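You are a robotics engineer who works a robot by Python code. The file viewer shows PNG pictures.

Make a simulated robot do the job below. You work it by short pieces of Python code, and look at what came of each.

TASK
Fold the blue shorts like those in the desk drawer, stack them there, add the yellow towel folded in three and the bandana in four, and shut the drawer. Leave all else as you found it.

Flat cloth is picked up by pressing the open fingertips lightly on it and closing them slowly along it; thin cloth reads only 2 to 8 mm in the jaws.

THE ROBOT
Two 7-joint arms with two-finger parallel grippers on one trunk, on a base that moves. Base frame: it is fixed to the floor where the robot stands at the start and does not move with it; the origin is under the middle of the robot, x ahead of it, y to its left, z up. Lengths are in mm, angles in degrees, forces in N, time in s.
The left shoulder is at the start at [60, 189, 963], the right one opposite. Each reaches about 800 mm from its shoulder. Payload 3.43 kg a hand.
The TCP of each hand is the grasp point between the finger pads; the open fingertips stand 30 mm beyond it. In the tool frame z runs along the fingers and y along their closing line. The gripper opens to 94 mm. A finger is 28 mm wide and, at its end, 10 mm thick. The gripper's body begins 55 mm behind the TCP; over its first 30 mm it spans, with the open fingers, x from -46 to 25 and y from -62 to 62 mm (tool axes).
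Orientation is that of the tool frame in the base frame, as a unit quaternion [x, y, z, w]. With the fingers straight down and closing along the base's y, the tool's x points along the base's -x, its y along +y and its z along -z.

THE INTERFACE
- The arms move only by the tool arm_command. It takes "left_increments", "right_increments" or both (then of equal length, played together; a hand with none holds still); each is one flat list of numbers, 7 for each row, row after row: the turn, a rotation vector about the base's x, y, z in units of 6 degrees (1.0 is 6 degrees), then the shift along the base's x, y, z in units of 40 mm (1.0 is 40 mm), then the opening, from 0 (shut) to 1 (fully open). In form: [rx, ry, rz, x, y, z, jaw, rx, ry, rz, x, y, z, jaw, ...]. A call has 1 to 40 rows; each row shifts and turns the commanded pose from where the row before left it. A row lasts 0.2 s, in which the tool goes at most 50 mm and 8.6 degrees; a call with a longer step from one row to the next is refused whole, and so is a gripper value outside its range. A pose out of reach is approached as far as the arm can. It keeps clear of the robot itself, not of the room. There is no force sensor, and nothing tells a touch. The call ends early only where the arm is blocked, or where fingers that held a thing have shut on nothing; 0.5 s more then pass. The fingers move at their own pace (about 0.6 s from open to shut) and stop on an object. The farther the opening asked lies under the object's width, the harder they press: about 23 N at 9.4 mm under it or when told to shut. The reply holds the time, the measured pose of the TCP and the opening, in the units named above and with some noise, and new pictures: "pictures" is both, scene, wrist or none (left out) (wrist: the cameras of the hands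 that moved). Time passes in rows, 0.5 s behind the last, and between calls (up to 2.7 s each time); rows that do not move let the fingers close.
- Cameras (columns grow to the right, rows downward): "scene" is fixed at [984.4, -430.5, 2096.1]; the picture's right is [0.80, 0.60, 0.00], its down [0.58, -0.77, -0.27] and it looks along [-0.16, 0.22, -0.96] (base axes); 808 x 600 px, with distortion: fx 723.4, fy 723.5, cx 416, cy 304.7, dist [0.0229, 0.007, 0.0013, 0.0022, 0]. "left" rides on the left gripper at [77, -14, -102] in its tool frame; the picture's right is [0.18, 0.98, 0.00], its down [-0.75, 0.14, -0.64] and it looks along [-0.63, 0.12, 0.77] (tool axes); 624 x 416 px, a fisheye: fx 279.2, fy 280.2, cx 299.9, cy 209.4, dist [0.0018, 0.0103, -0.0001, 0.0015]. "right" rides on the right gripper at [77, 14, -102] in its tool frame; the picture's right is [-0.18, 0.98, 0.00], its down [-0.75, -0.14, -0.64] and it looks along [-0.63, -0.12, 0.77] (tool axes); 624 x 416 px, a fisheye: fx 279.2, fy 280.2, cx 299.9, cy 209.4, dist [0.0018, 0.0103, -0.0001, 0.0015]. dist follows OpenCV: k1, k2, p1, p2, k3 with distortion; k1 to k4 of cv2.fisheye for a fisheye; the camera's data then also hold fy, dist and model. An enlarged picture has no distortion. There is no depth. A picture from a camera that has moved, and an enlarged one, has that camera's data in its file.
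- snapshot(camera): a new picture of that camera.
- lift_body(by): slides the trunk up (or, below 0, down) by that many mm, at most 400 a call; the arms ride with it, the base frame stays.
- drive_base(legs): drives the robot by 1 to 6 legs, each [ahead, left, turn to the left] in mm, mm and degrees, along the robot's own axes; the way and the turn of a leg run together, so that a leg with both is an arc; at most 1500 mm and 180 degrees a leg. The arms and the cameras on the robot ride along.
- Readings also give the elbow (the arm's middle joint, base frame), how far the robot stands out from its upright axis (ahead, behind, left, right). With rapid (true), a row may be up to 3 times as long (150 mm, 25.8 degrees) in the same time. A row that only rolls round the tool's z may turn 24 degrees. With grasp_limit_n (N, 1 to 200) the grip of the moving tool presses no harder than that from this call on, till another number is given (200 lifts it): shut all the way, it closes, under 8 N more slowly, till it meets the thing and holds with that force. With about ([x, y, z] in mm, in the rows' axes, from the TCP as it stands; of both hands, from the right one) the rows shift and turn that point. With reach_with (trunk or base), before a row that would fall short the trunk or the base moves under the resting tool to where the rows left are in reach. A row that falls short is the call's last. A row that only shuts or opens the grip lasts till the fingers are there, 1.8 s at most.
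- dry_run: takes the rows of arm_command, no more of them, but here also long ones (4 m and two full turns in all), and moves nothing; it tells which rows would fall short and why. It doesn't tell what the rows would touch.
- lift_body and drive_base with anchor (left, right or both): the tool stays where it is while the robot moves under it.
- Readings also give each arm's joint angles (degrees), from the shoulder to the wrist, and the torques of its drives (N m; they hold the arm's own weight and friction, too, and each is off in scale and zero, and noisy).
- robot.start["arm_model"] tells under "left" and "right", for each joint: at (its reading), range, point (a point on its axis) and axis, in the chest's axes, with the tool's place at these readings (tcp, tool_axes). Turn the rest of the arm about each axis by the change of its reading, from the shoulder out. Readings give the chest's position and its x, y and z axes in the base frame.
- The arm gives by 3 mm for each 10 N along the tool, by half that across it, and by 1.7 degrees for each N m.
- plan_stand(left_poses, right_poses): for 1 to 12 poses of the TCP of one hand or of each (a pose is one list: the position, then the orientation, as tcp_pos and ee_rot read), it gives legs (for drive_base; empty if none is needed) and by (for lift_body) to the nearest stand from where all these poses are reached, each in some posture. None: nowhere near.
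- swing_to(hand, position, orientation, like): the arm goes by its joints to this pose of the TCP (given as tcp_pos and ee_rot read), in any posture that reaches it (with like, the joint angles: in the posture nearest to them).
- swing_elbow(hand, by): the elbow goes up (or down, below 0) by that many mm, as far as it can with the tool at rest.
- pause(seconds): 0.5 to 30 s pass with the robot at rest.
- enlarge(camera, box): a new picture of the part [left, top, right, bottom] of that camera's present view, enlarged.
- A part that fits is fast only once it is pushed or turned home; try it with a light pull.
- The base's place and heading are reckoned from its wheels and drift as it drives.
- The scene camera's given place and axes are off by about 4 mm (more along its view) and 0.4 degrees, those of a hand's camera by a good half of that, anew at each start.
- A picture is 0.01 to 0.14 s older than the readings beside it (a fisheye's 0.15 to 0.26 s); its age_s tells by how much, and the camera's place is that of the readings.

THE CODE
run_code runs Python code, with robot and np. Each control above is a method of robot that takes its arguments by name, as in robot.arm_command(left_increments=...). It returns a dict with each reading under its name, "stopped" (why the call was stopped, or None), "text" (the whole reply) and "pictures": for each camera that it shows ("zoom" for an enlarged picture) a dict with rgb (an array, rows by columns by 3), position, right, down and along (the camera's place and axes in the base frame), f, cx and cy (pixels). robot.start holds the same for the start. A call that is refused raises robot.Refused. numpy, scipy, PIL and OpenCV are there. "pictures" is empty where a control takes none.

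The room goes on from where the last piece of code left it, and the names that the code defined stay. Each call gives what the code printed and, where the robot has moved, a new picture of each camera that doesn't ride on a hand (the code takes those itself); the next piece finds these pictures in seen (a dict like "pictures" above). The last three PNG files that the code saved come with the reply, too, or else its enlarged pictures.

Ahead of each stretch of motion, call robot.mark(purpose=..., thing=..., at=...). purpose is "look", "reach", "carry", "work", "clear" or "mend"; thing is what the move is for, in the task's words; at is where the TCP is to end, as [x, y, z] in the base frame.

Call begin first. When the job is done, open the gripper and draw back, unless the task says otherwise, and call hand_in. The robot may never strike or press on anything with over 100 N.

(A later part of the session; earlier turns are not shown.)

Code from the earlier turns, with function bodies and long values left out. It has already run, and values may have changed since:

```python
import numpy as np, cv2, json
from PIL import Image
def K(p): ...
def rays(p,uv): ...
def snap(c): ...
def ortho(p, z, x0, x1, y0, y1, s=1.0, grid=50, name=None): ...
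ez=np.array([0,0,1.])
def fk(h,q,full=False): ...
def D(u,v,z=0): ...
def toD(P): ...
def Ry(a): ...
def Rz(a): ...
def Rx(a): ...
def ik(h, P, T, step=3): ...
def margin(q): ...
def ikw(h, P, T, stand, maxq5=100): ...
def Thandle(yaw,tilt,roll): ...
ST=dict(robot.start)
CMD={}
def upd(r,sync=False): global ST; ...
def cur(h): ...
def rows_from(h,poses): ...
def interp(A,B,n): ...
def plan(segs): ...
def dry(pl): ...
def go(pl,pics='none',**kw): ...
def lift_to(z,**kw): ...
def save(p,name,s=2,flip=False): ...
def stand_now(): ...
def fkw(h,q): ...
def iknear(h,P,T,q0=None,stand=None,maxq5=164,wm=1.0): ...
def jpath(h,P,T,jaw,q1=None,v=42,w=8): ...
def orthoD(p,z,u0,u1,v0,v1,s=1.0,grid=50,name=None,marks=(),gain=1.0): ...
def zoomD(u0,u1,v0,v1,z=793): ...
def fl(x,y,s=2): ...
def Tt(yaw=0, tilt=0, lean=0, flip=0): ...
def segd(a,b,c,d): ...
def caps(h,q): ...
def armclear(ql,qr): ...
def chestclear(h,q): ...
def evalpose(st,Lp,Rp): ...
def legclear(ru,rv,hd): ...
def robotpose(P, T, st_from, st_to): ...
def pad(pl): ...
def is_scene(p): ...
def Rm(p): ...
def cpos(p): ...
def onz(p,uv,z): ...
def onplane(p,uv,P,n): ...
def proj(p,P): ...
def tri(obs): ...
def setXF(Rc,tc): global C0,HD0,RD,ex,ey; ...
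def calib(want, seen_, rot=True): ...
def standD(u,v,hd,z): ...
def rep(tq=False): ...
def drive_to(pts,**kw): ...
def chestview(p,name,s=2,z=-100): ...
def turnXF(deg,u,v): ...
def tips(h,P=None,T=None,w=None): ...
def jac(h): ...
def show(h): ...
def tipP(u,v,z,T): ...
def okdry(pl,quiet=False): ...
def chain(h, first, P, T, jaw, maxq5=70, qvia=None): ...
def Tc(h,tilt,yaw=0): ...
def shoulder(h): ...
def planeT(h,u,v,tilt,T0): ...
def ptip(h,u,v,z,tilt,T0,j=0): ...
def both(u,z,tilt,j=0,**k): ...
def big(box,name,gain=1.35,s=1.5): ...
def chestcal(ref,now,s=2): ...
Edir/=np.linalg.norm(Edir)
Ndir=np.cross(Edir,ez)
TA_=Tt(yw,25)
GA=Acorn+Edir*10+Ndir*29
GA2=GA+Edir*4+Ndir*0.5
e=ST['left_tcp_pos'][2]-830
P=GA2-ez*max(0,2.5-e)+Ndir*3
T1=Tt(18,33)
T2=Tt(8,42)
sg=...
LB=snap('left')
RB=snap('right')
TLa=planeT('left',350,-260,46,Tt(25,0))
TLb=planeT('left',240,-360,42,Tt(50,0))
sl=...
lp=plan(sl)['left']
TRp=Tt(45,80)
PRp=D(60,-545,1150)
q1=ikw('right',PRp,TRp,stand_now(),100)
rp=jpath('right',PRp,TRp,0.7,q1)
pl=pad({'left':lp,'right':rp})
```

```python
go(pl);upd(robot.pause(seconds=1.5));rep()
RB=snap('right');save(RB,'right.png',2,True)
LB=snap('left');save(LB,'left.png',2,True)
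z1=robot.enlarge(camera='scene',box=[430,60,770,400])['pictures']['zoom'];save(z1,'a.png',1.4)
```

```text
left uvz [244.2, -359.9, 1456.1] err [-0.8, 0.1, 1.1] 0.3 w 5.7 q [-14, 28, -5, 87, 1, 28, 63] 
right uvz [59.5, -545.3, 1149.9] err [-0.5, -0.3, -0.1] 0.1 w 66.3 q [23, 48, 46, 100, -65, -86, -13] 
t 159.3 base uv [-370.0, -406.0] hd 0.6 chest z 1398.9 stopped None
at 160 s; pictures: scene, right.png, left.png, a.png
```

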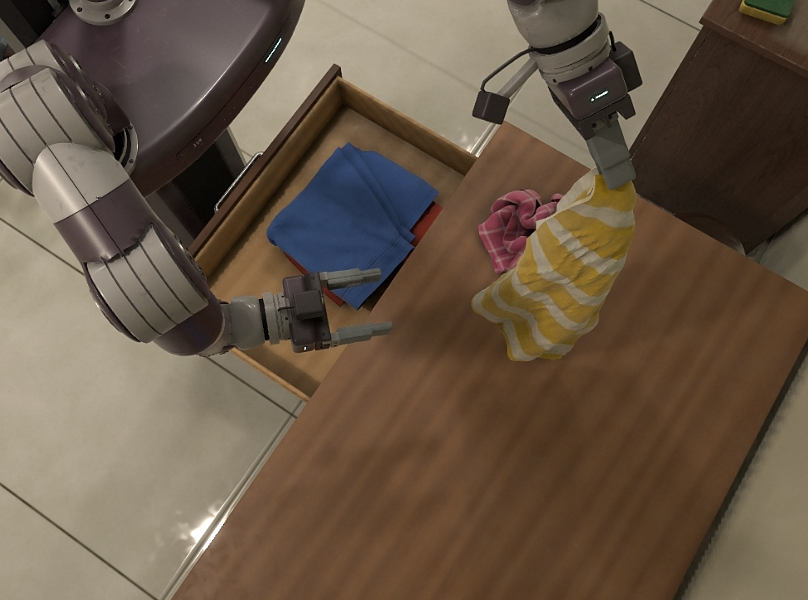

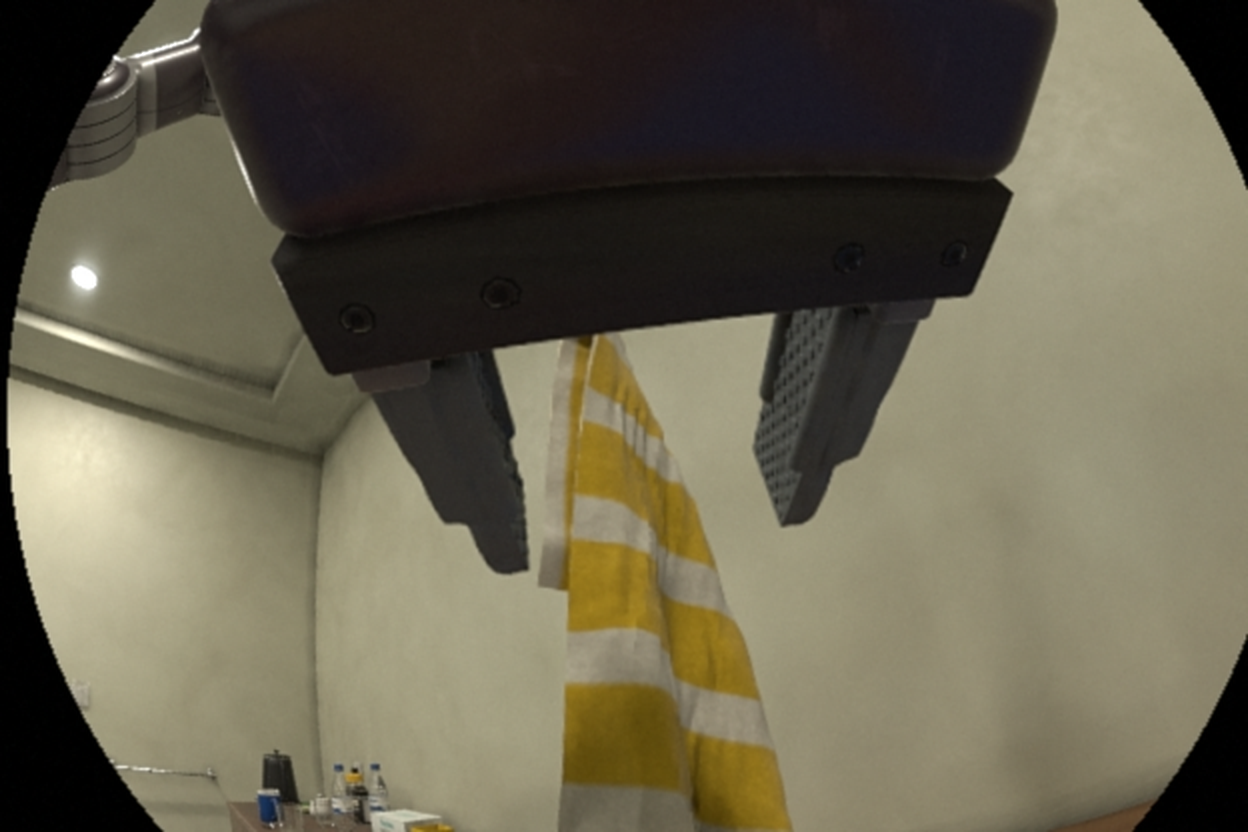

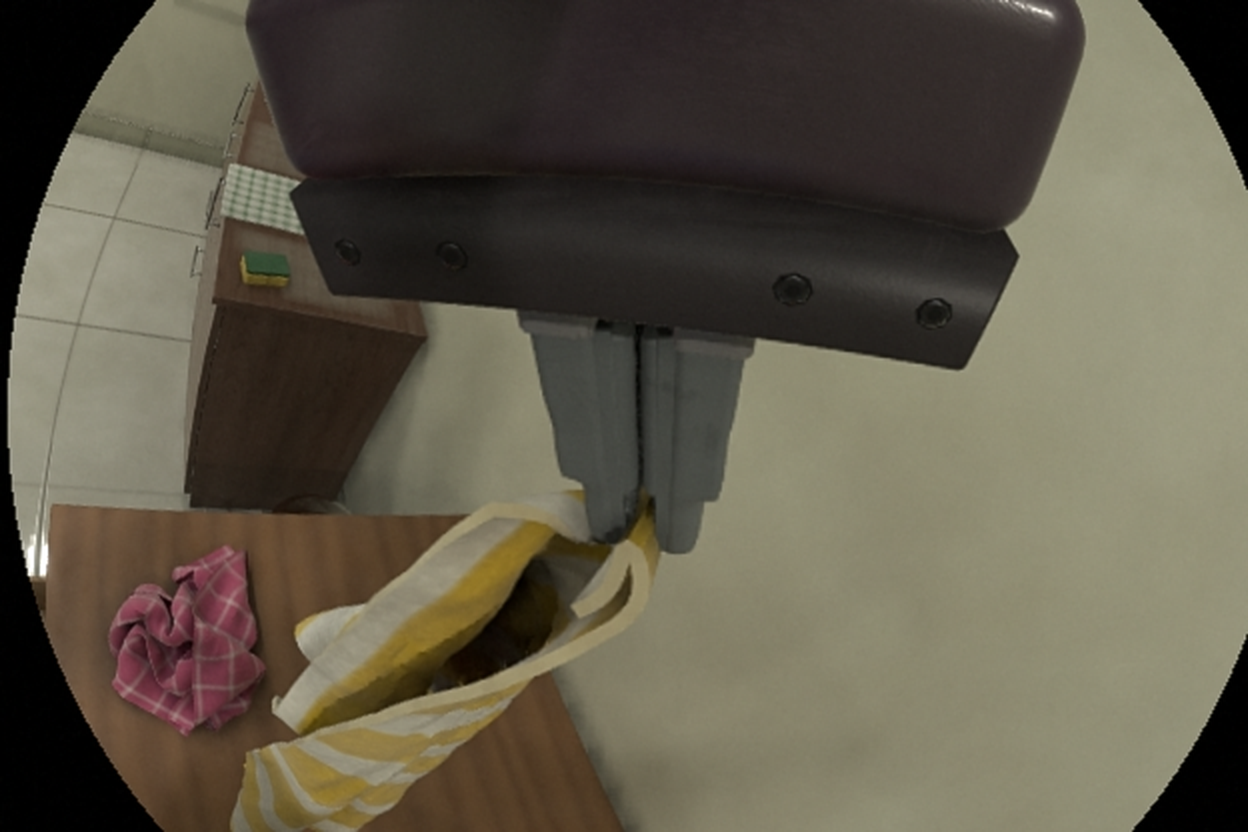

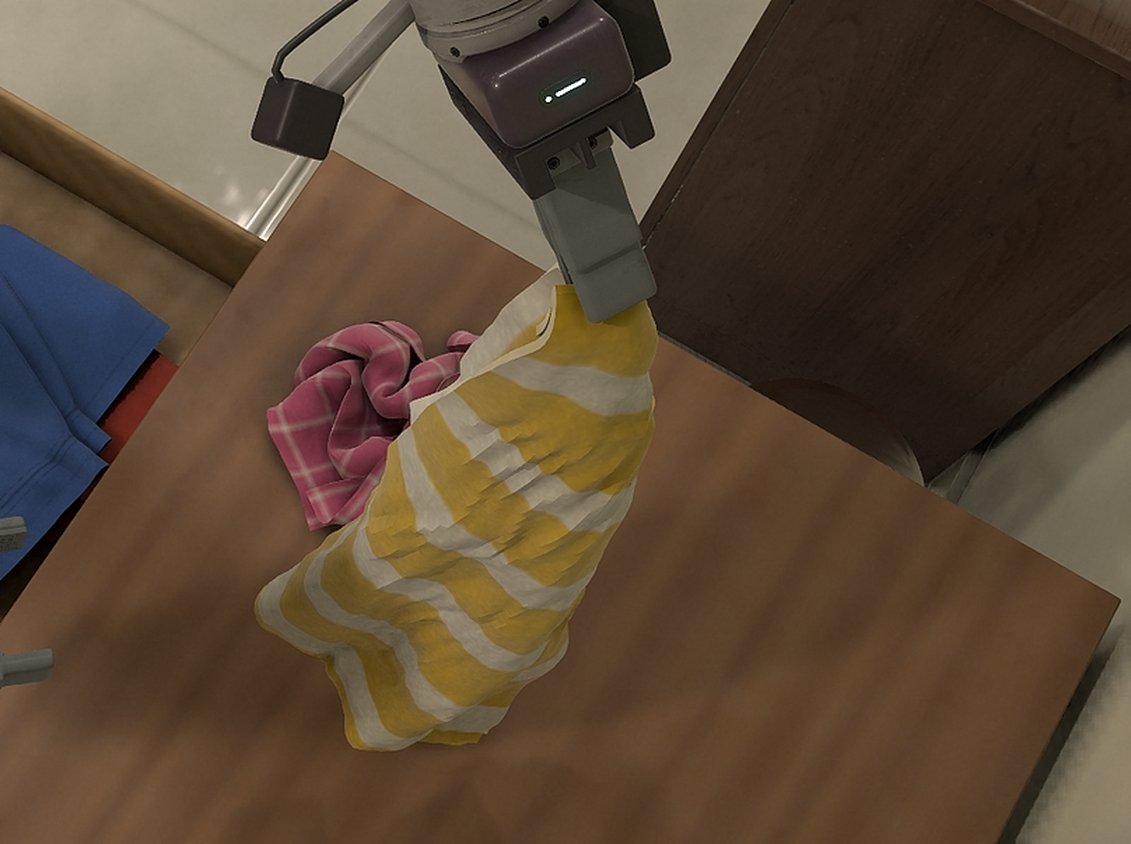

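```python
def zoomH(c,box,name,gain=1.3):
    # box in flipped 2x picture coordinates
    a_=fl(box[2],box[3]);b_=fl(box[0],box[1])
    p=robot.enlarge(camera=c,box=[int(a_[0]),int(a_[1]),int(b_[0]),int(b_[1])])['pictures']['zoom']
    Image.fromarray(np.clip(p['rgb'][::-1,::-1]*gain,0,255).astype(np.uint8)).resize((936,936),Image.LANCZOS).save(name); return p
def fz(x,y): return ((935-x+0.5)/1.5-0.5,(935-y+0.5)/1.5-0.5)
def curve_tri(p1,pts1,p2,poly2):
    # for points on an edge in picture 1, find the place on the same edge (polyline) in picture 2
    poly=np.array(poly2,float); t=np.linspace(0,len(poly)-1,200); Q=np.stack([np.interp(t,np.arange(len(poly)),poly[:,k]) for k in (0,1)],1)
    out=[]
    for a_ in pts1:
        c=[tri([(p1,a_),(p2,q)]) for q in Q]; X,e=min(c,key=lambda x:x[1][0]); out.append((toD(X).round().tolist(),e[0]))
    return out
X,e=tri([(RB,fl(538,586)),(LB,fl(275,712))]);print('D',toD(X).round(1),e)
X,e=tri([(RB,fl(562,589)),(LB,fl(298,733))]);print('D stripe',toD(X).round(1),e)
ZL=zoomH('left',[200,560,480,830],'a.png');ZR=zoomH('right',[440,420,720,700],'b.png')
print('long edge',curve_tri(RB,[fl(580,420),fl(573,500),fl(569,560),fl(567,630),fl(565,700),fl(560,800)],LB,[fl(*p) for p in [(600,640),(520,675),(440,695),(370,717),(310,735),(275,745),(248,753),(243,790),(232,825)]]))
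print('short edge',curve_tri(RB,[fl(560,350),fl(552,420),fl(545,500),fl(540,560)],LB,[fl(*p) for p in [(490,505),(450,530),(400,578),(360,605),(330,645),(300,680),(280,700),(275,712)]]))
```

```text
D [ 197.1 -343.4 1177.6] [13.7, 13.7]
D stripe [ 207.6 -355.7 1173.9] [14.7, 14.7]
long edge [([201.0, -381.0, 1280.0], 0.0), ([189.0, -376.0, 1222.0], 0.0), ([185.0, -372.0, 1184.0], 1.1), ([187.0, -365.0, 1143.0], 5.1), ([188.0, -357.0, 1102.0], 9.2), ([190.0, -346.0, 1042.0], 16.3)]
short edge [([218.0, -352.0, 1366.0], 0.0), ([190.0, -366.0, 1285.0], 0.8), ([196.0, -352.0, 1234.0], 7.0), ([200.0, -342.0, 1196.0], 11.6)]
at 163 s; pictures: a.png, b.png
```

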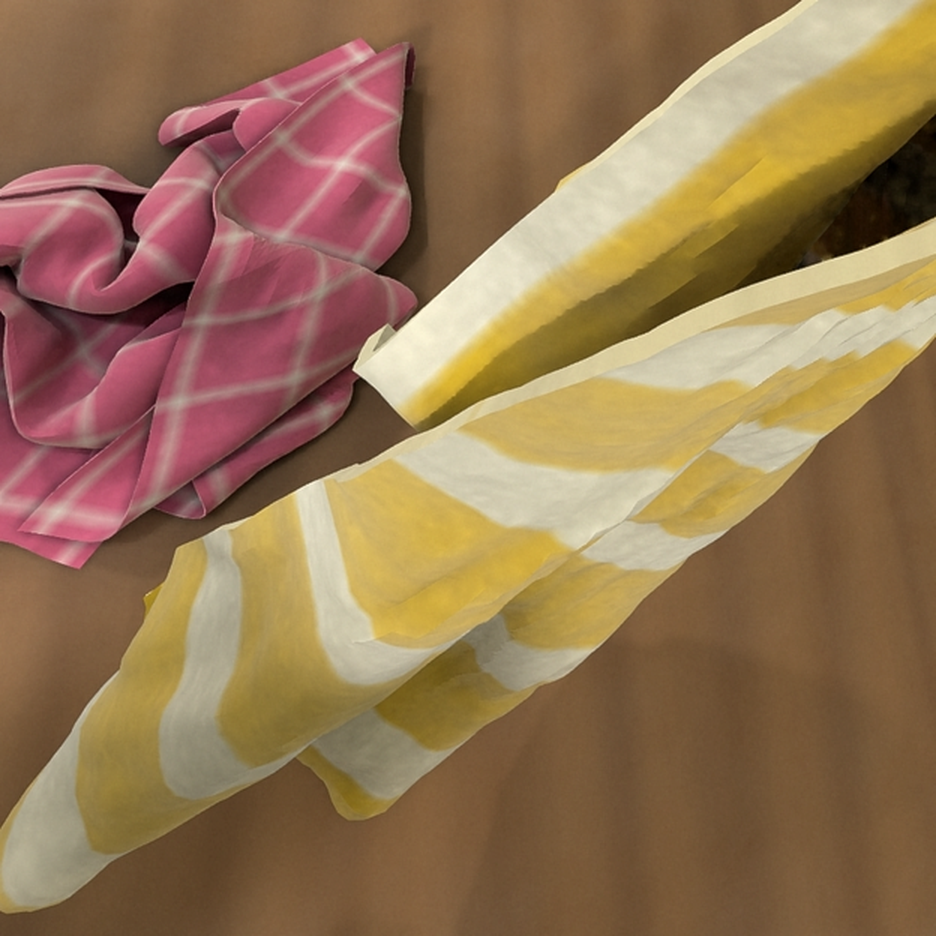

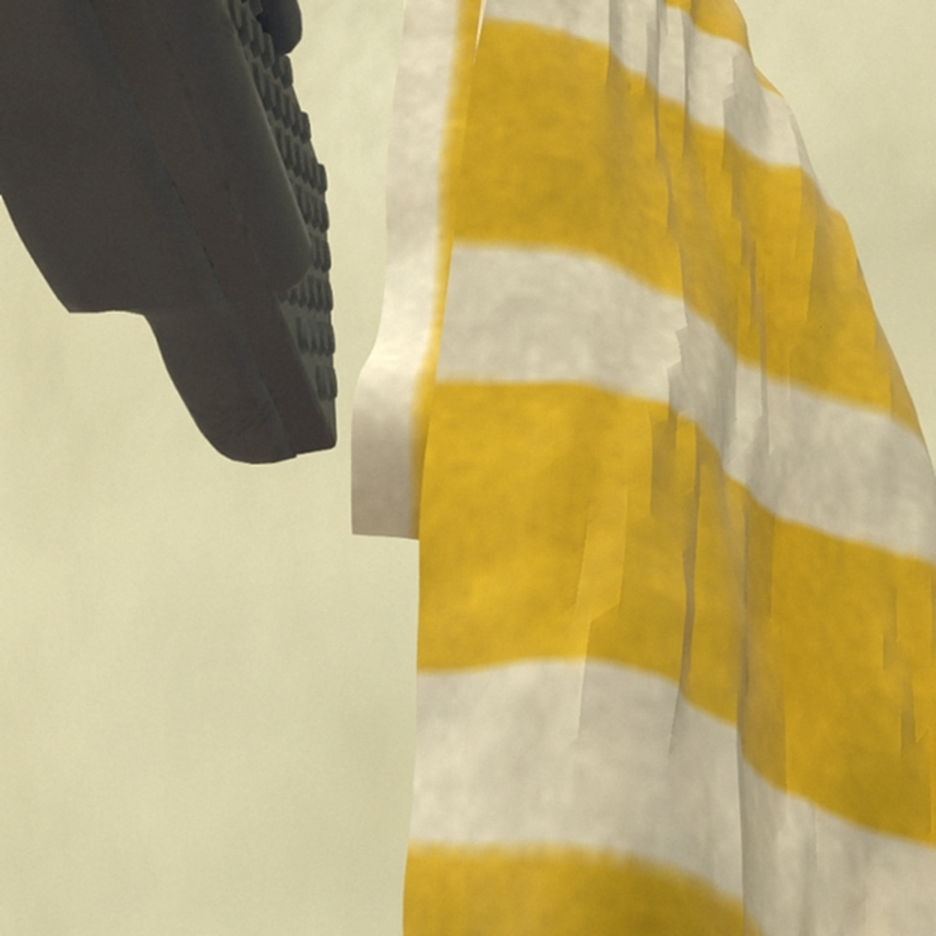

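```python
upd(robot.pause(seconds=4))
ims=[];ims2=[]
for i in range(3):
    RB=snap('right');LB=snap('left')
    ims.append(RB['rgb'][::-1,::-1][150:416,220:420]); ims2.append(LB['rgb'][::-1,::-1][216:416,90:350])
    if i<2: upd(robot.pause(seconds=0.5))
Image.fromarray(np.hstack(ims)).resize((1200,532),Image.LANCZOS).save('a.png')
Image.fromarray(np.hstack(ims2)).resize((1560,400),Image.LANCZOS).save('b.png')
print(ST['time'])
```

```text
171.3
at 171 s; pictures: scene, a.png, b.png
```

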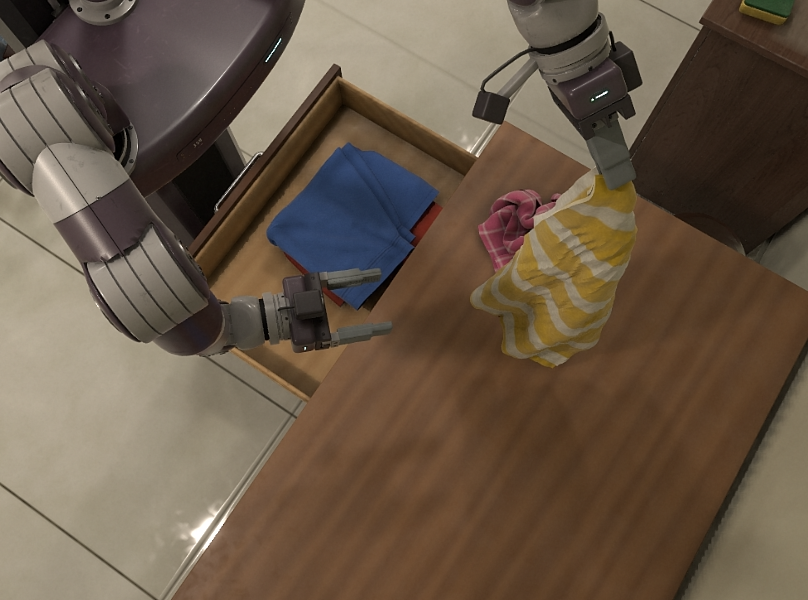

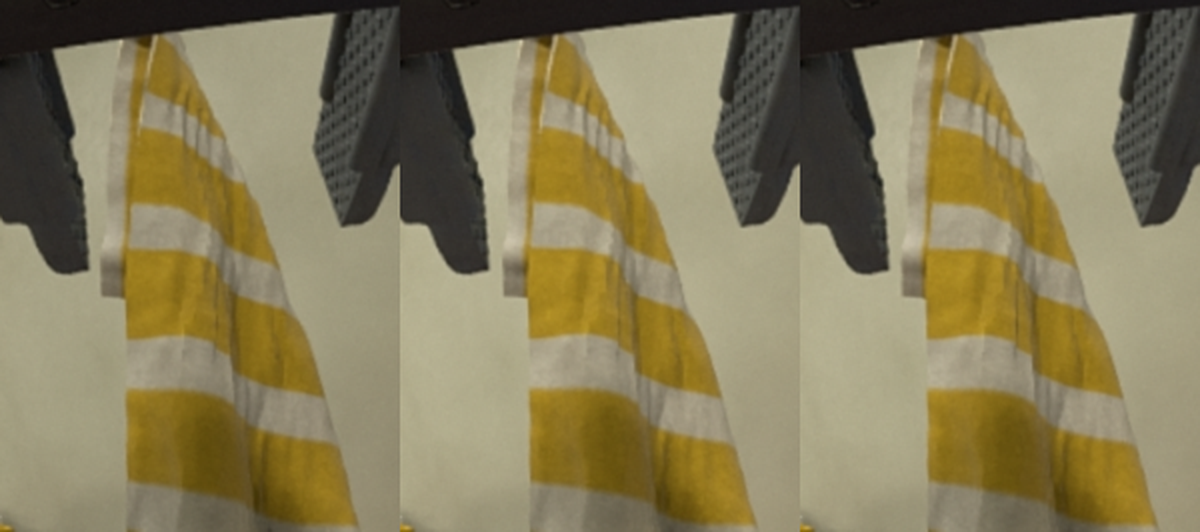

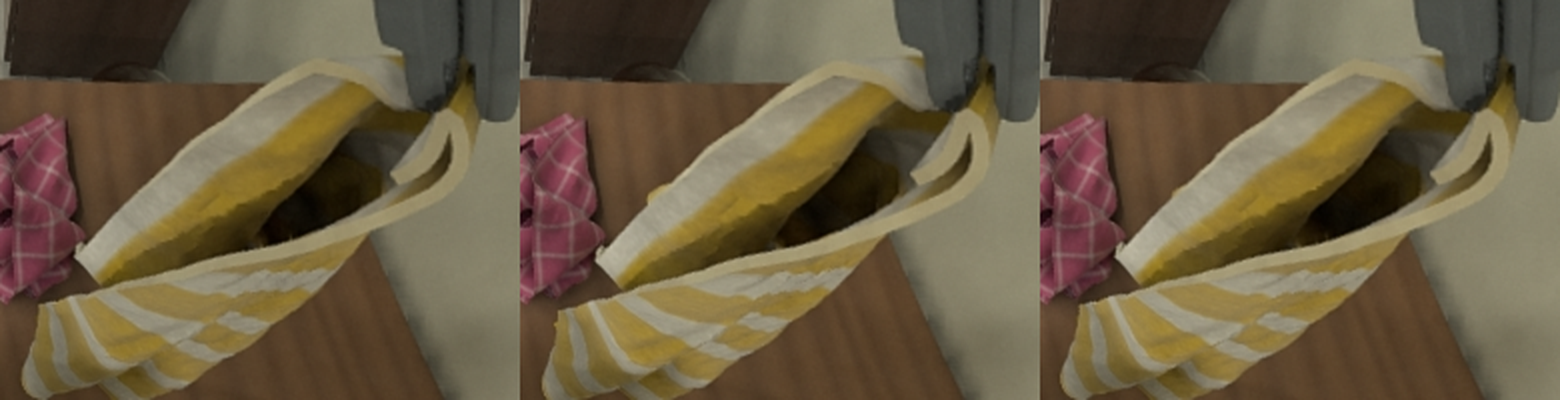

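```python
ZL=zoomH('left',[200,560,480,830],'a.png');ZR=zoomH('right',[440,420,720,700],'b.png')
RB=snap('right');LB=snap('left')
print(toD(RB['position']).round(),toD(LB['position']).round())
```

```text
[ -32. -615. 1092.] [ 144. -412. 1519.]
at 172 s; pictures: a.png, b.png
```

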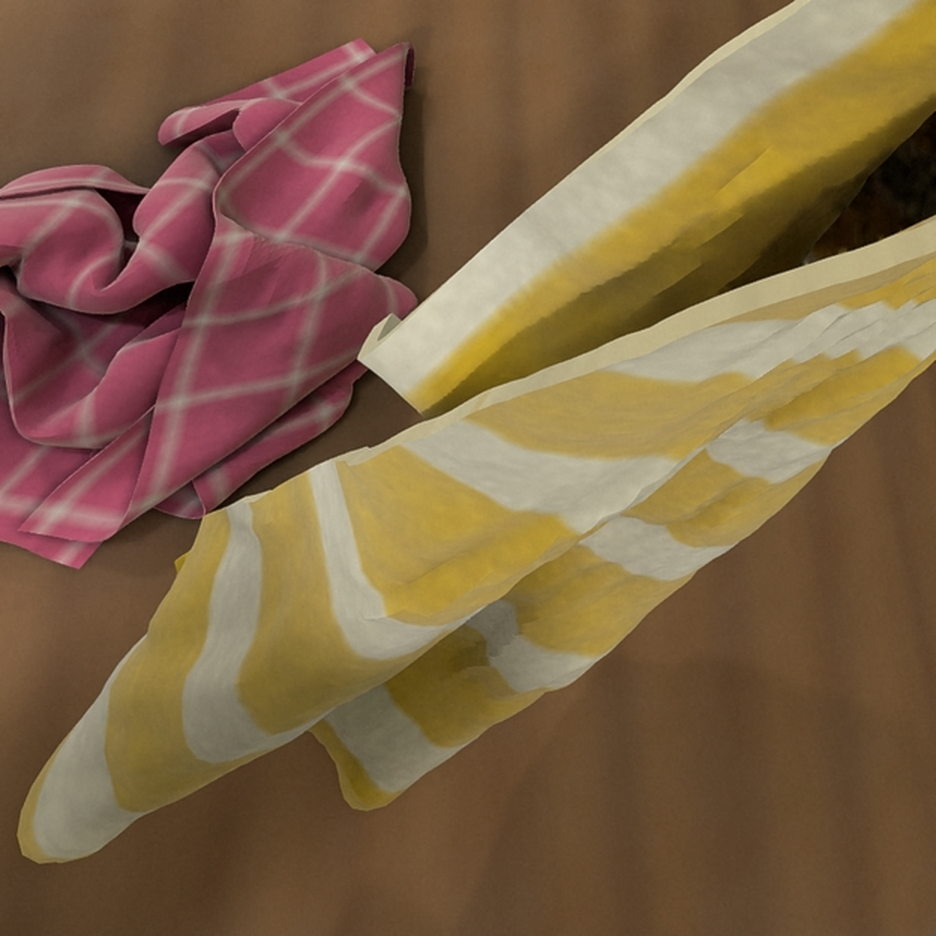

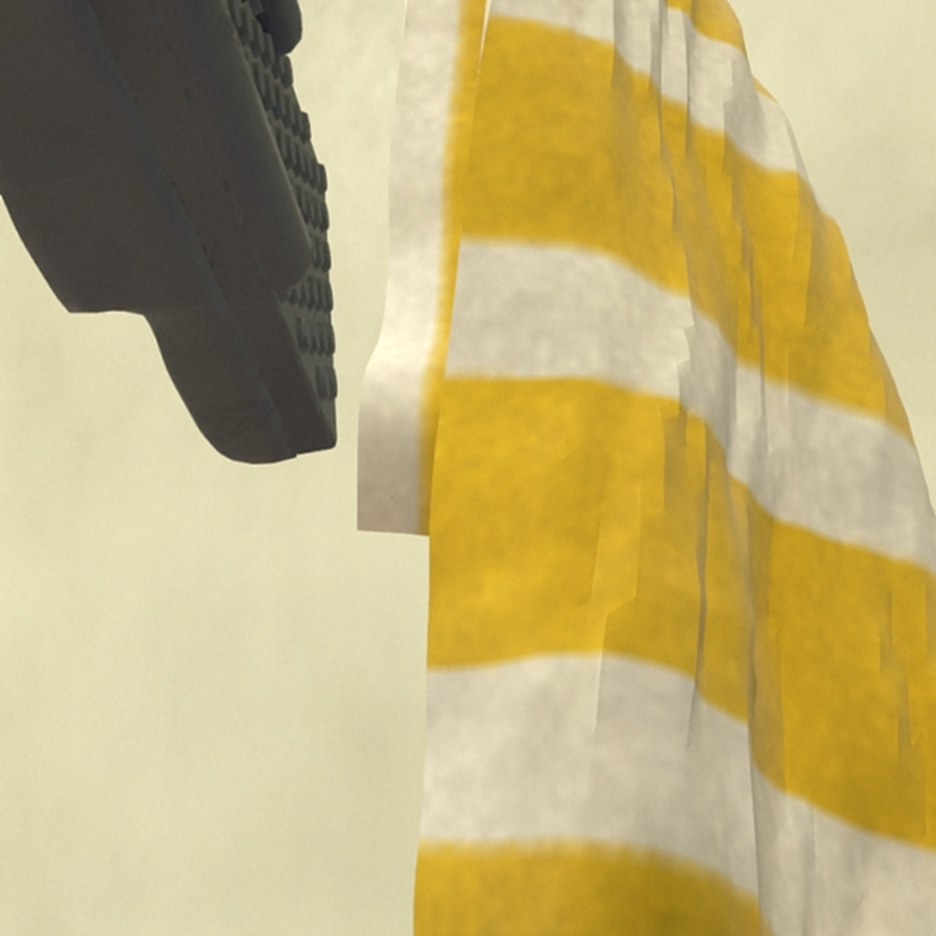

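```python
for nm,a_,b_ in [('bend',(358,358),(372,362)),('tip',(388,315),(358,530)),('bend stripe',(415,400),(428,345))]:
    X,e=tri([(ZL,fz(*a_)),(ZR,fz(*b_))]);print(nm,toD(X).round(1),e)
# stripe borders on the long edge: try the matches
for b_ in [(487,15),(460,238),(443,376),(427,668),(416,845)]:
    print(b_,[(a_,)+tuple((lambda r:(toD(r[0]).round().tolist(),r[1][0]))(tri([(ZL,fz(*a_)),(ZR,fz(*b_))]))) for a_ in [(700,325),(610,372),(470,418),(400,445),(335,461),(308,470),(245,498)] if tri([(ZL,fz(*a_)),(ZR,fz(*b_))])[1][0]<9])
print('jaw',[toD(t).round().tolist() for t in tips('left')])
```

```text
bend [ 190.6 -339.3 1206.2] [2.0, 2.0]
tip [ 199.4 -322.3 1174.9] [4.5, 4.5]
bend stripe [ 198.9 -351.4 1207.1] [3.8, 3.8]
(487, 15) [((610, 372), [213.0, -372.0, 1285.0], 5.3), ((470, 418), [198.0, -375.0, 1278.0], 2.8), ((400, 445), [192.0, -377.0, 1274.0], 6.2)]
(460, 238) [((470, 418), [203.0, -362.0, 1229.0], 4.7), ((400, 445), [195.0, -365.0, 1226.0], 0.4), ((335, 461), [189.0, -366.0, 1224.0], 3.8), ((308, 470), [186.0, -367.0, 1223.0], 5.4), ((245, 498), [180.0, -369.0, 1221.0], 8.4)]
(443, 376) [((400, 445), [197.0, -358.0, 1198.0], 4.3), ((335, 461), [190.0, -359.0, 1196.0], 0.5), ((308, 470), [187.0, -360.0, 1195.0], 2.2), ((245, 498), [180.0, -363.0, 1193.0], 5.6)]
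(427, 668) [((335, 461), [194.0, -347.0, 1141.0], 4.2), ((308, 470), [191.0, -348.0, 1141.0], 2.1), ((245, 498), [183.0, -351.0, 1140.0], 1.9)]
(416, 845) [((335, 461), [196.0, -340.0, 1111.0], 6.9), ((308, 470), [193.0, -341.0, 1111.0], 4.6), ((245, 498), [184.0, -345.0, 1110.0], 0.2)]
jaw [[255.0, -374.0, 1428.0], [269.0, -353.0, 1436.0], [258.0, -377.0, 1432.0], [272.0, -356.0, 1439.0]]
at 172 s; pictures: none, as the robot has not moved
```

```python
TRg=Tt(-17,85)
Gd=D(186,-328,1191)
pre=Gd-TRg[:,2]*70
sg=[dict(right=(D(75,-420,1175),Tt(14,83),0.5),v=34),dict(right=(pre,TRg,0.36),v=30)]
print(ikw('right',Gd,TRg,stand_now(),120))
if okdry(sg+[dict(right=(Gd,TRg,0.36))]):
    robot.mark(purpose='reach',thing='yellow towel',at=Gd.tolist())
    go(sg);rep()
    RC=snap('right');LC=snap('left');save(RC,'right.png',2,True);save(LC,'left.png',2,True)
    ZL=zoomH('left',[160,560,440,830],'a.png')
```

```text
[-47.  55.  47.  49.  70. -73. -28.]
left uvz [244.3, -357.9, 1456.1] err [-0.7, 2.1, 1.1] 0.3 w 5.7 q [-14, 28, -4, 88, 1, 27, 63] 
right uvz [118.4, -308.3, 1196.2] err [-0.9, -0.7, -0.9] 0.2 w 33.3 q [-56, 60, 25, 77, 76, -80, -18] 
t 175.5 base uv [-370.0, -406.0] hd 0.6 chest z 1403.2 stopped None
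at 176 s; pictures: scene, right.png, left.png, a.png
```

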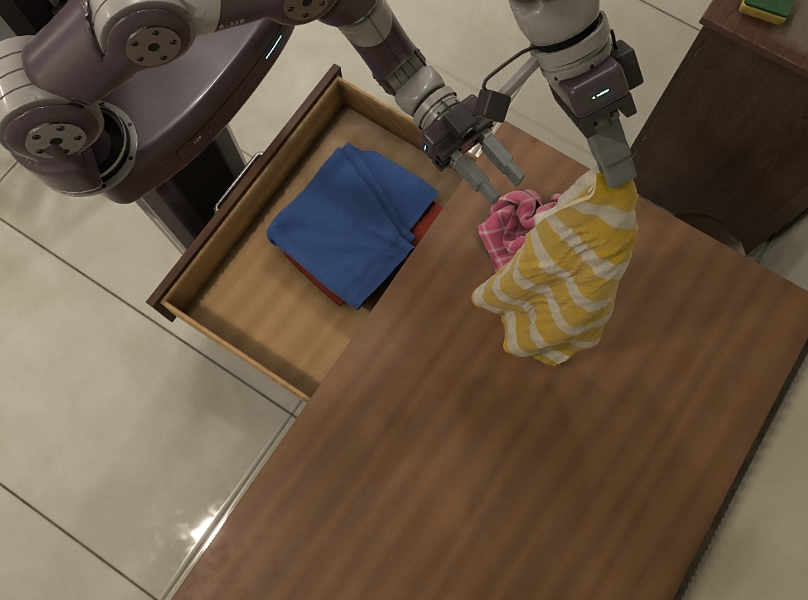

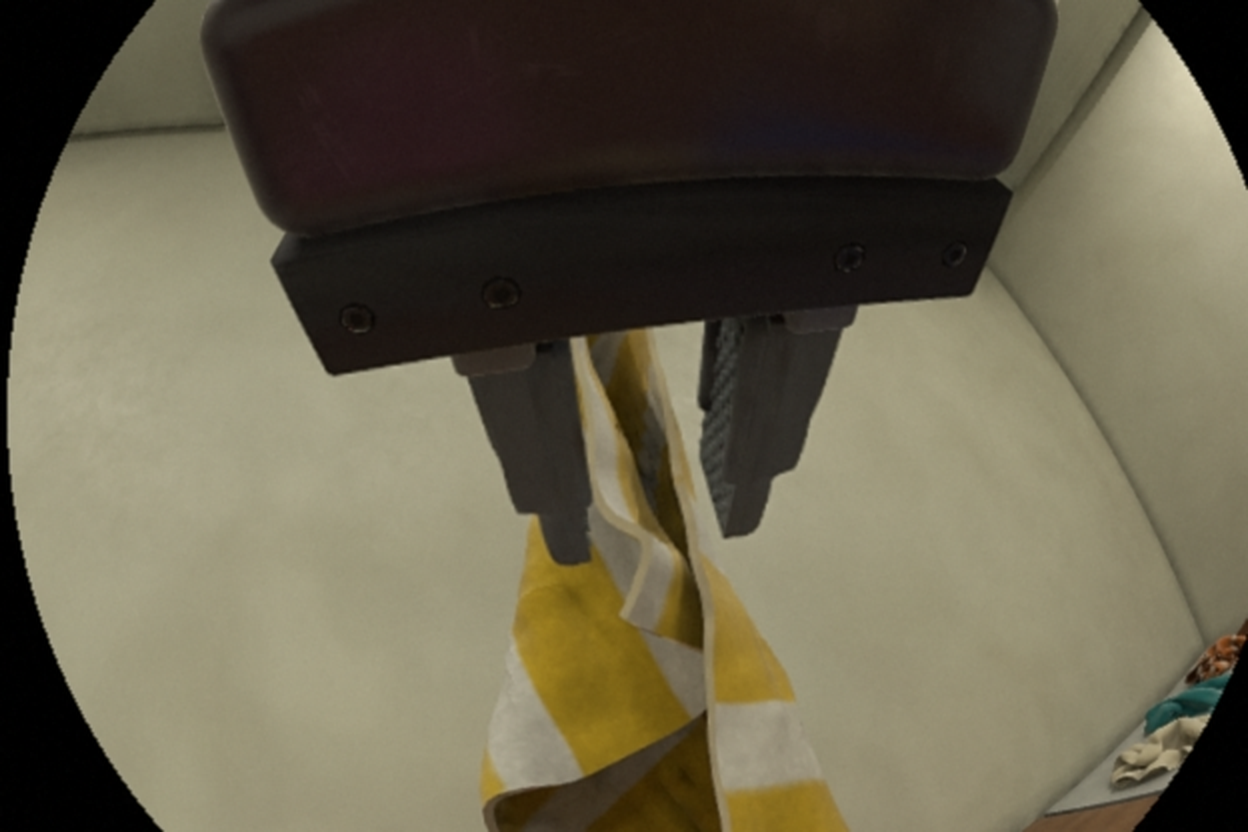

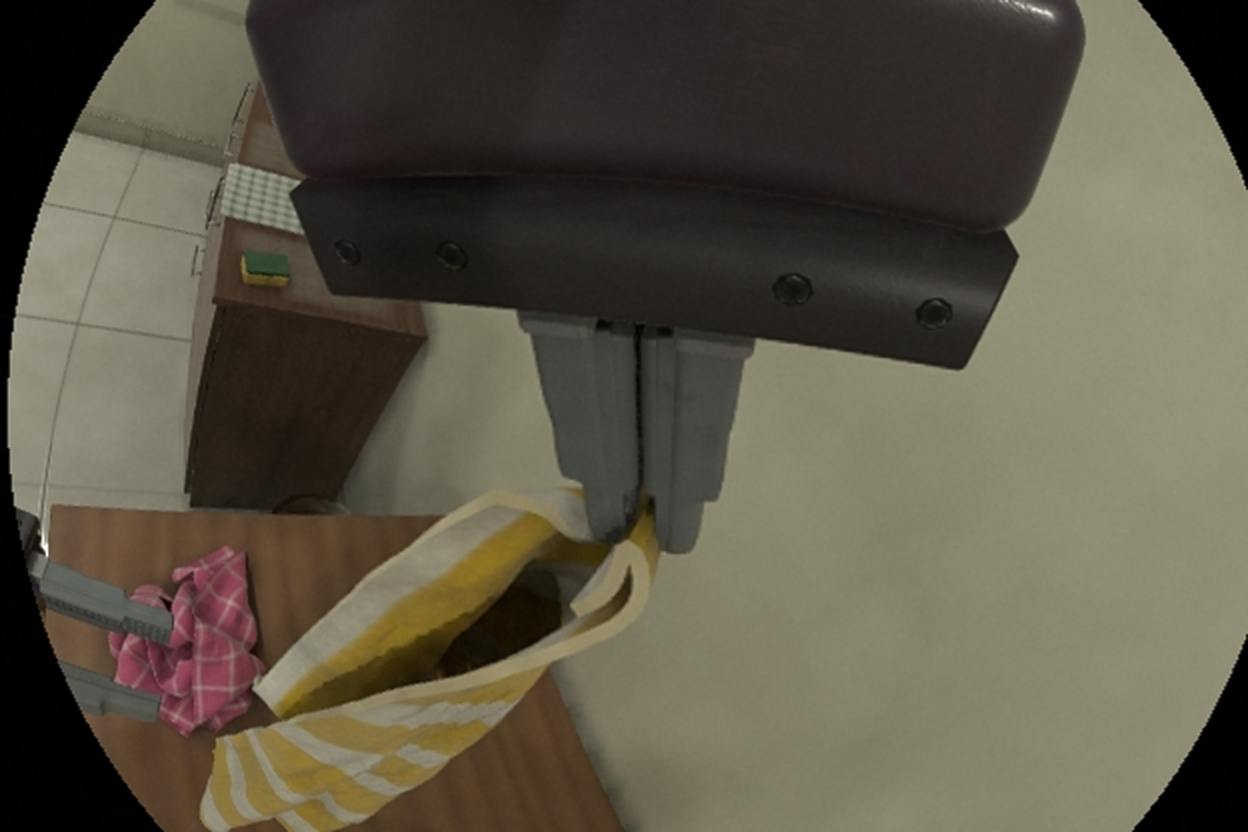

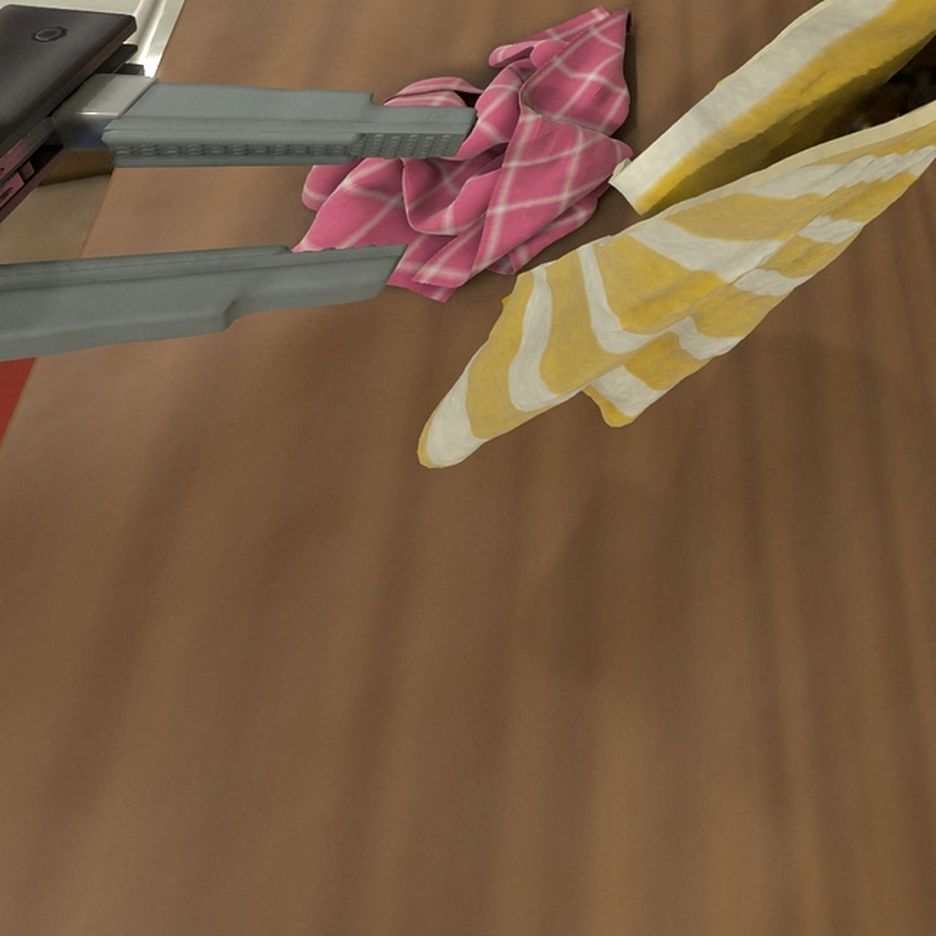

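```python
ZL=zoomH('left',[110,540,390,800],'a.png');ZR=zoomH('right',[520,440,780,700],'b.png')
def inT(h,X): P,T=cur(h); return (T.T@(np.array(X)-P)).round(1)
```

```text
at 176 s; pictures: a.png, b.png
```

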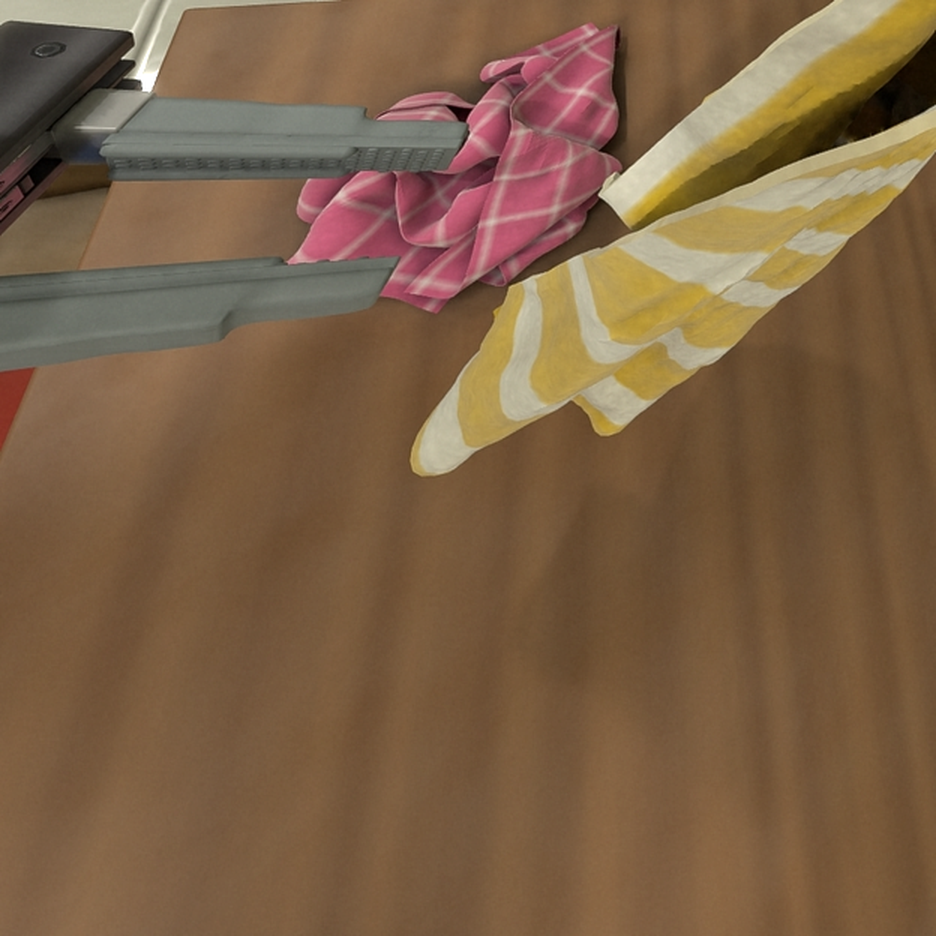

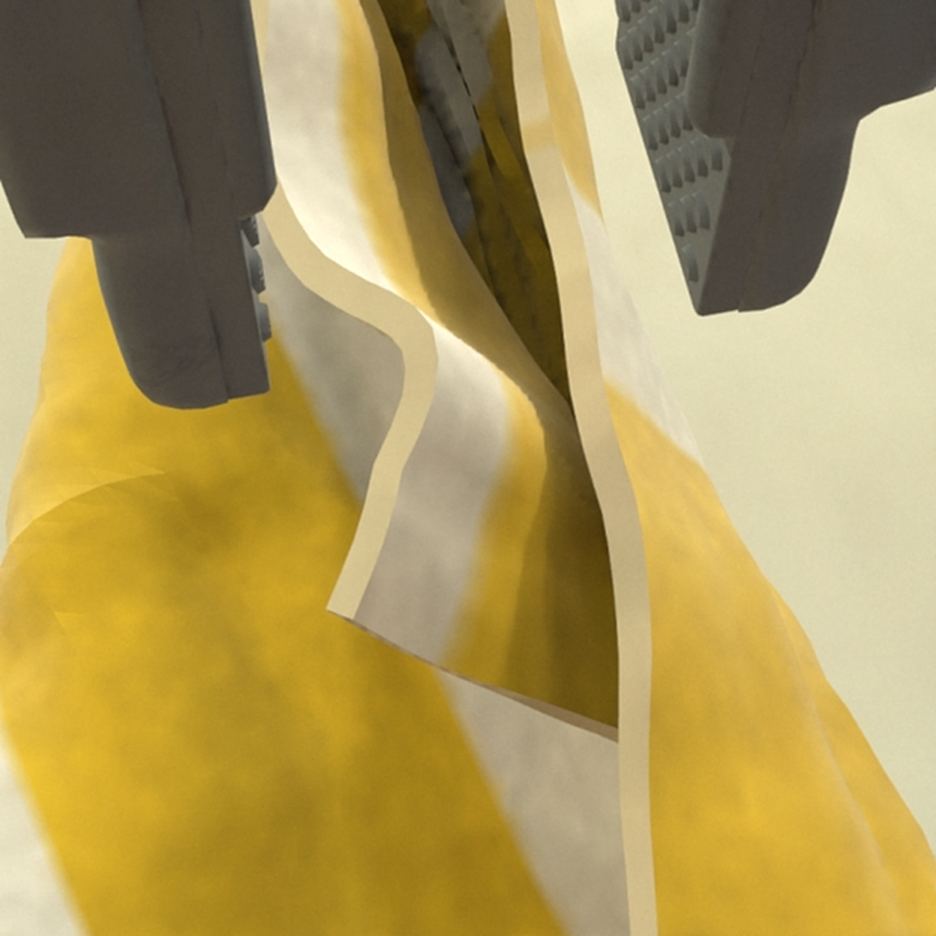

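```python
for nm,a_,b_ in [('bend',(601,195),(425,355)),('tip',(613,176),(342,612)),('bend stripe',(627,215),(515,400)),('long edge',(585,253),(592,395)),('long edge2',(570,260),(634,620))]:
    X,e=tri([(ZL,fz(*a_)),(ZR,fz(*b_))]);print(nm,toD(X).round(1),e,'tool',inT('right',X))
P,T=cur('right')
for p in [(342,612),(385,480),(425,355),(445,668),(615,735),(592,395),(625,540),(634,680)]:
    print(p,[inT('right',onplane(ZR,fz(*p),P+T[:,2]*zz_,T[:,2]))[:2].tolist() for zz_ in (75,95)])
print('finger tips seen from left',[inT('right',onz(ZL,fz(*p),1207)).tolist() for p in [(467,140),(398,260)]])
```

```text
bend [ 197.8 -335.3 1201.3] [3.2, 3.2] tool [-12.4  -2.3  83.1]
tip [ 206.1 -323.3 1176.7] [2.7, 2.7] tool [11.7 11.5 89.7]
bend stripe [ 206.4 -347.6 1198.8] [2.1, 2.1] tool [-11.  -11.6  95.2]
long edge [ 194.2 -353.9 1194.2] [4.2, 4.2] tool [ -5.5 -21.1  85.8]
long edge2 [ 192.7 -351.2 1169.6] [3.5, 3.5] tool [ 19.2 -19.   85.7]
(342, 612) [[15.8, 14.1], [9.1, 14.1]]
(385, 480) [[3.5, 7.8], [-4.6, 7.1]]
(425, 355) [[-9.4, 1.4], [-19.0, -0.1]]
(445, 668) [[22.9, 5.1], [16.9, 4.1]]
(615, 735) [[31.8, -9.5], [26.8, -12.2]]
(592, 395) [[-1.6, -15.3], [-10.3, -18.6]]
(625, 540) [[14.0, -14.9], [7.1, -18.2]]
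(634, 680) [[27.3, -12.5], [21.9, -15.5]]
finger tips seen from left [[-13.8, 15.6, 33.8], [-13.7, -23.5, 32.0]]
at 176 s; pictures: none, as the robot has not moved
```

```python
P,T=CMD['right']; Pm=cur('right')[0]
TG=Rz(-13)@T
GD=P+T@np.array([10.5,15.5,77])
sg=[dict(right=(GD-TG[:,2]*38,TG,0.32),v=20),dict(right=(GD,TG,0.32),v=13)]
if okdry(sg):
    go(sg);rep()
    ZL=zoomH('left',[110,540,390,800],'a.png');ZR=zoomH('right',[520,400,780,660],'b.png')
```

```text
left uvz [244.6, -357.8, 1456.0] err [-0.4, 2.2, 1.0] 0.3 w 5.7 q [-14, 28, -4, 88, 1, 27, 63] 
right uvz [196.1, -316.0, 1179.6] err [-0.2, -1.0, -0.3] 0.3 w 30.4 q [-49, 79, 12, 53, 85, -80, -36] 
t 177.9 base uv [-370.0, -406.0] hd 0.6 chest z 1403.3 stopped None
at 178 s; pictures: scene, a.png, b.png
```

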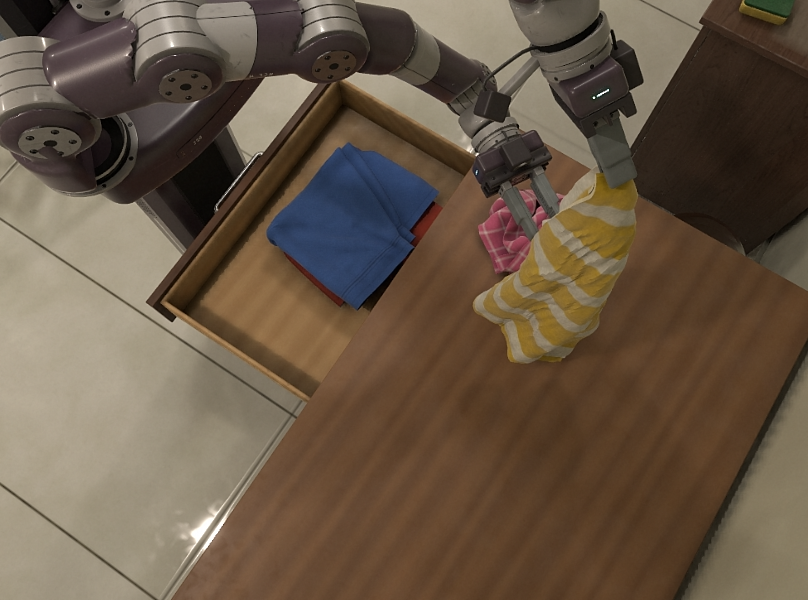

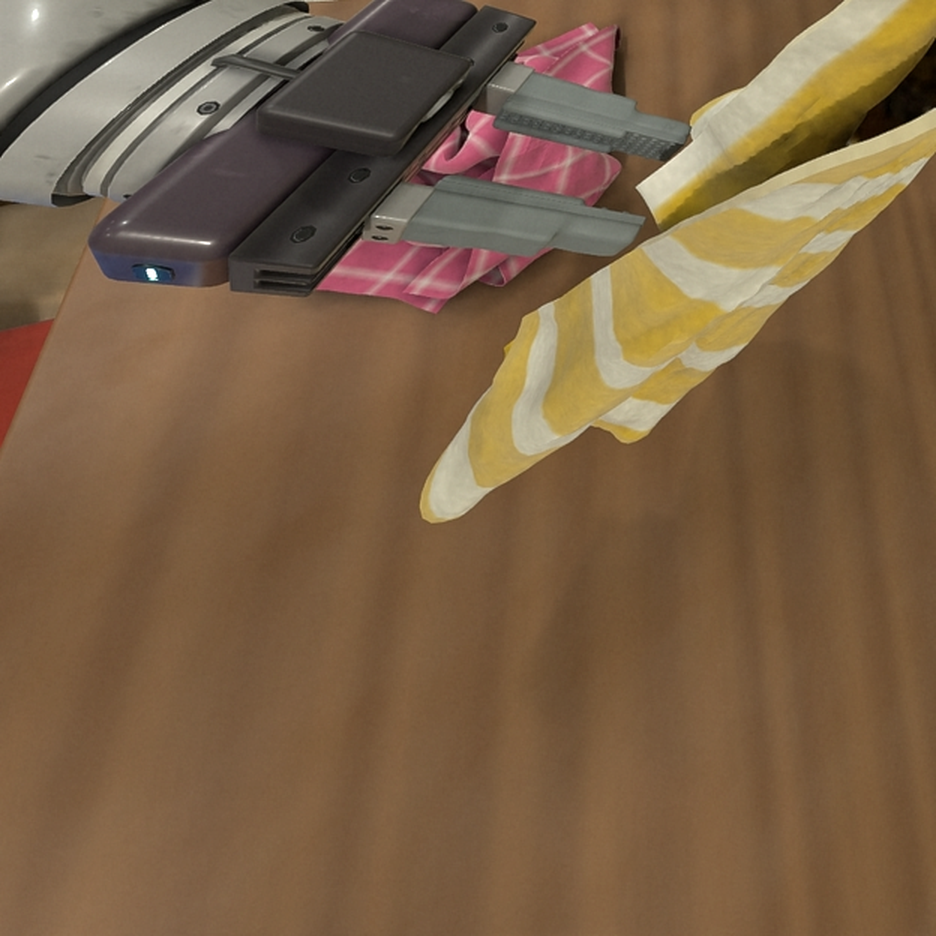

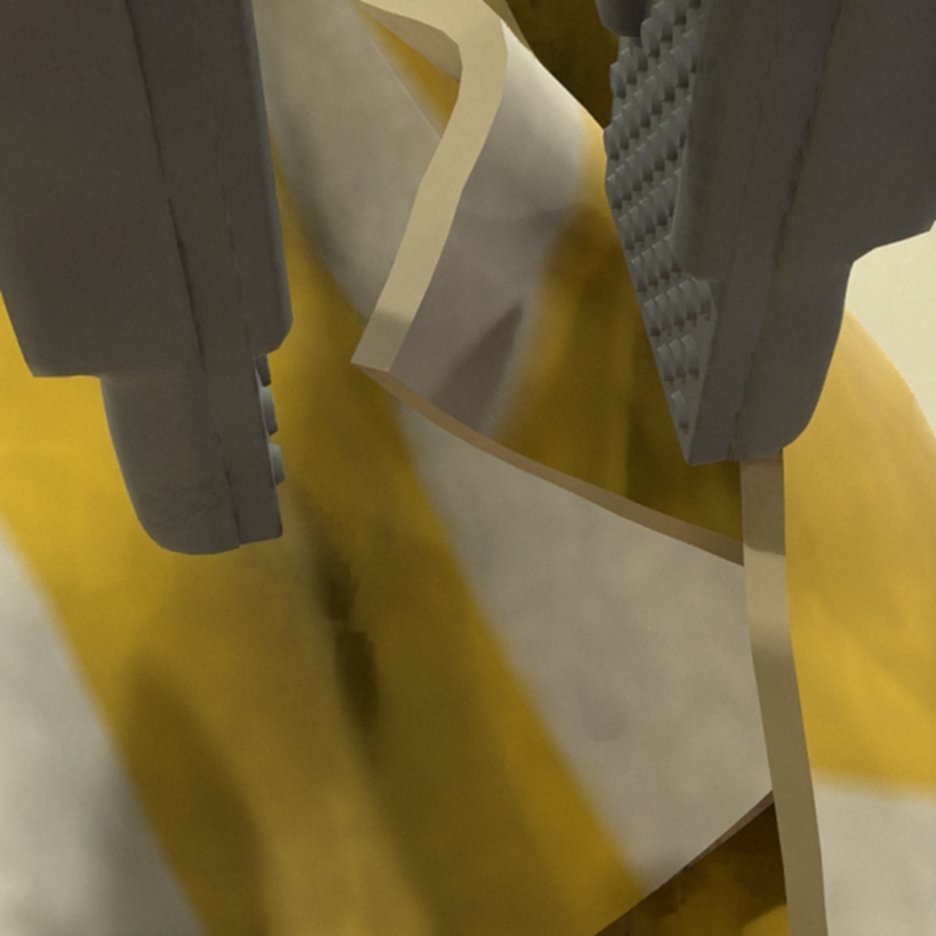

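```python
X,e=tri([(ZL,fz(637,188)),(ZR,fz(483,60))]);print('bend',e,inT('right',X))
y_,z_=TG[:,1],TG[:,2]
sg=[dict(right=(GD-z_*11+y_*3,TG,0.30),n=1),dict(right=(GD-z_*11+y_*7.5,TG,0.30),n=1),dict(right=(GD+z_*5+y_*7.5+ez*2,TG,0.30),v=6)]
go(sg);rep()
ZL=zoomH('left',[110,540,390,800],'a.png');ZR=zoomH('right',[520,400,780,660],'b.png')
```

```text
bend [3.5, 3.5] [-22.  -10.5  21.7]
left uvz [244.3, -357.7, 1456.1] err [-0.7, 2.3, 1.1] 0.3 w 5.7 q [-14, 28, -4, 88, 1, 27, 63] 
right uvz [203.4, -311.5, 1181.4] err [-1.0, -0.6, -0.1] 0.4 w 27.3 q [-49, 81, 10, 50, 85, -80, -39] 
t 182.5 base uv [-370.0, -406.0] hd 0.6 chest z 1403.3 stopped None
at 183 s; pictures: scene, a.png, b.png
```

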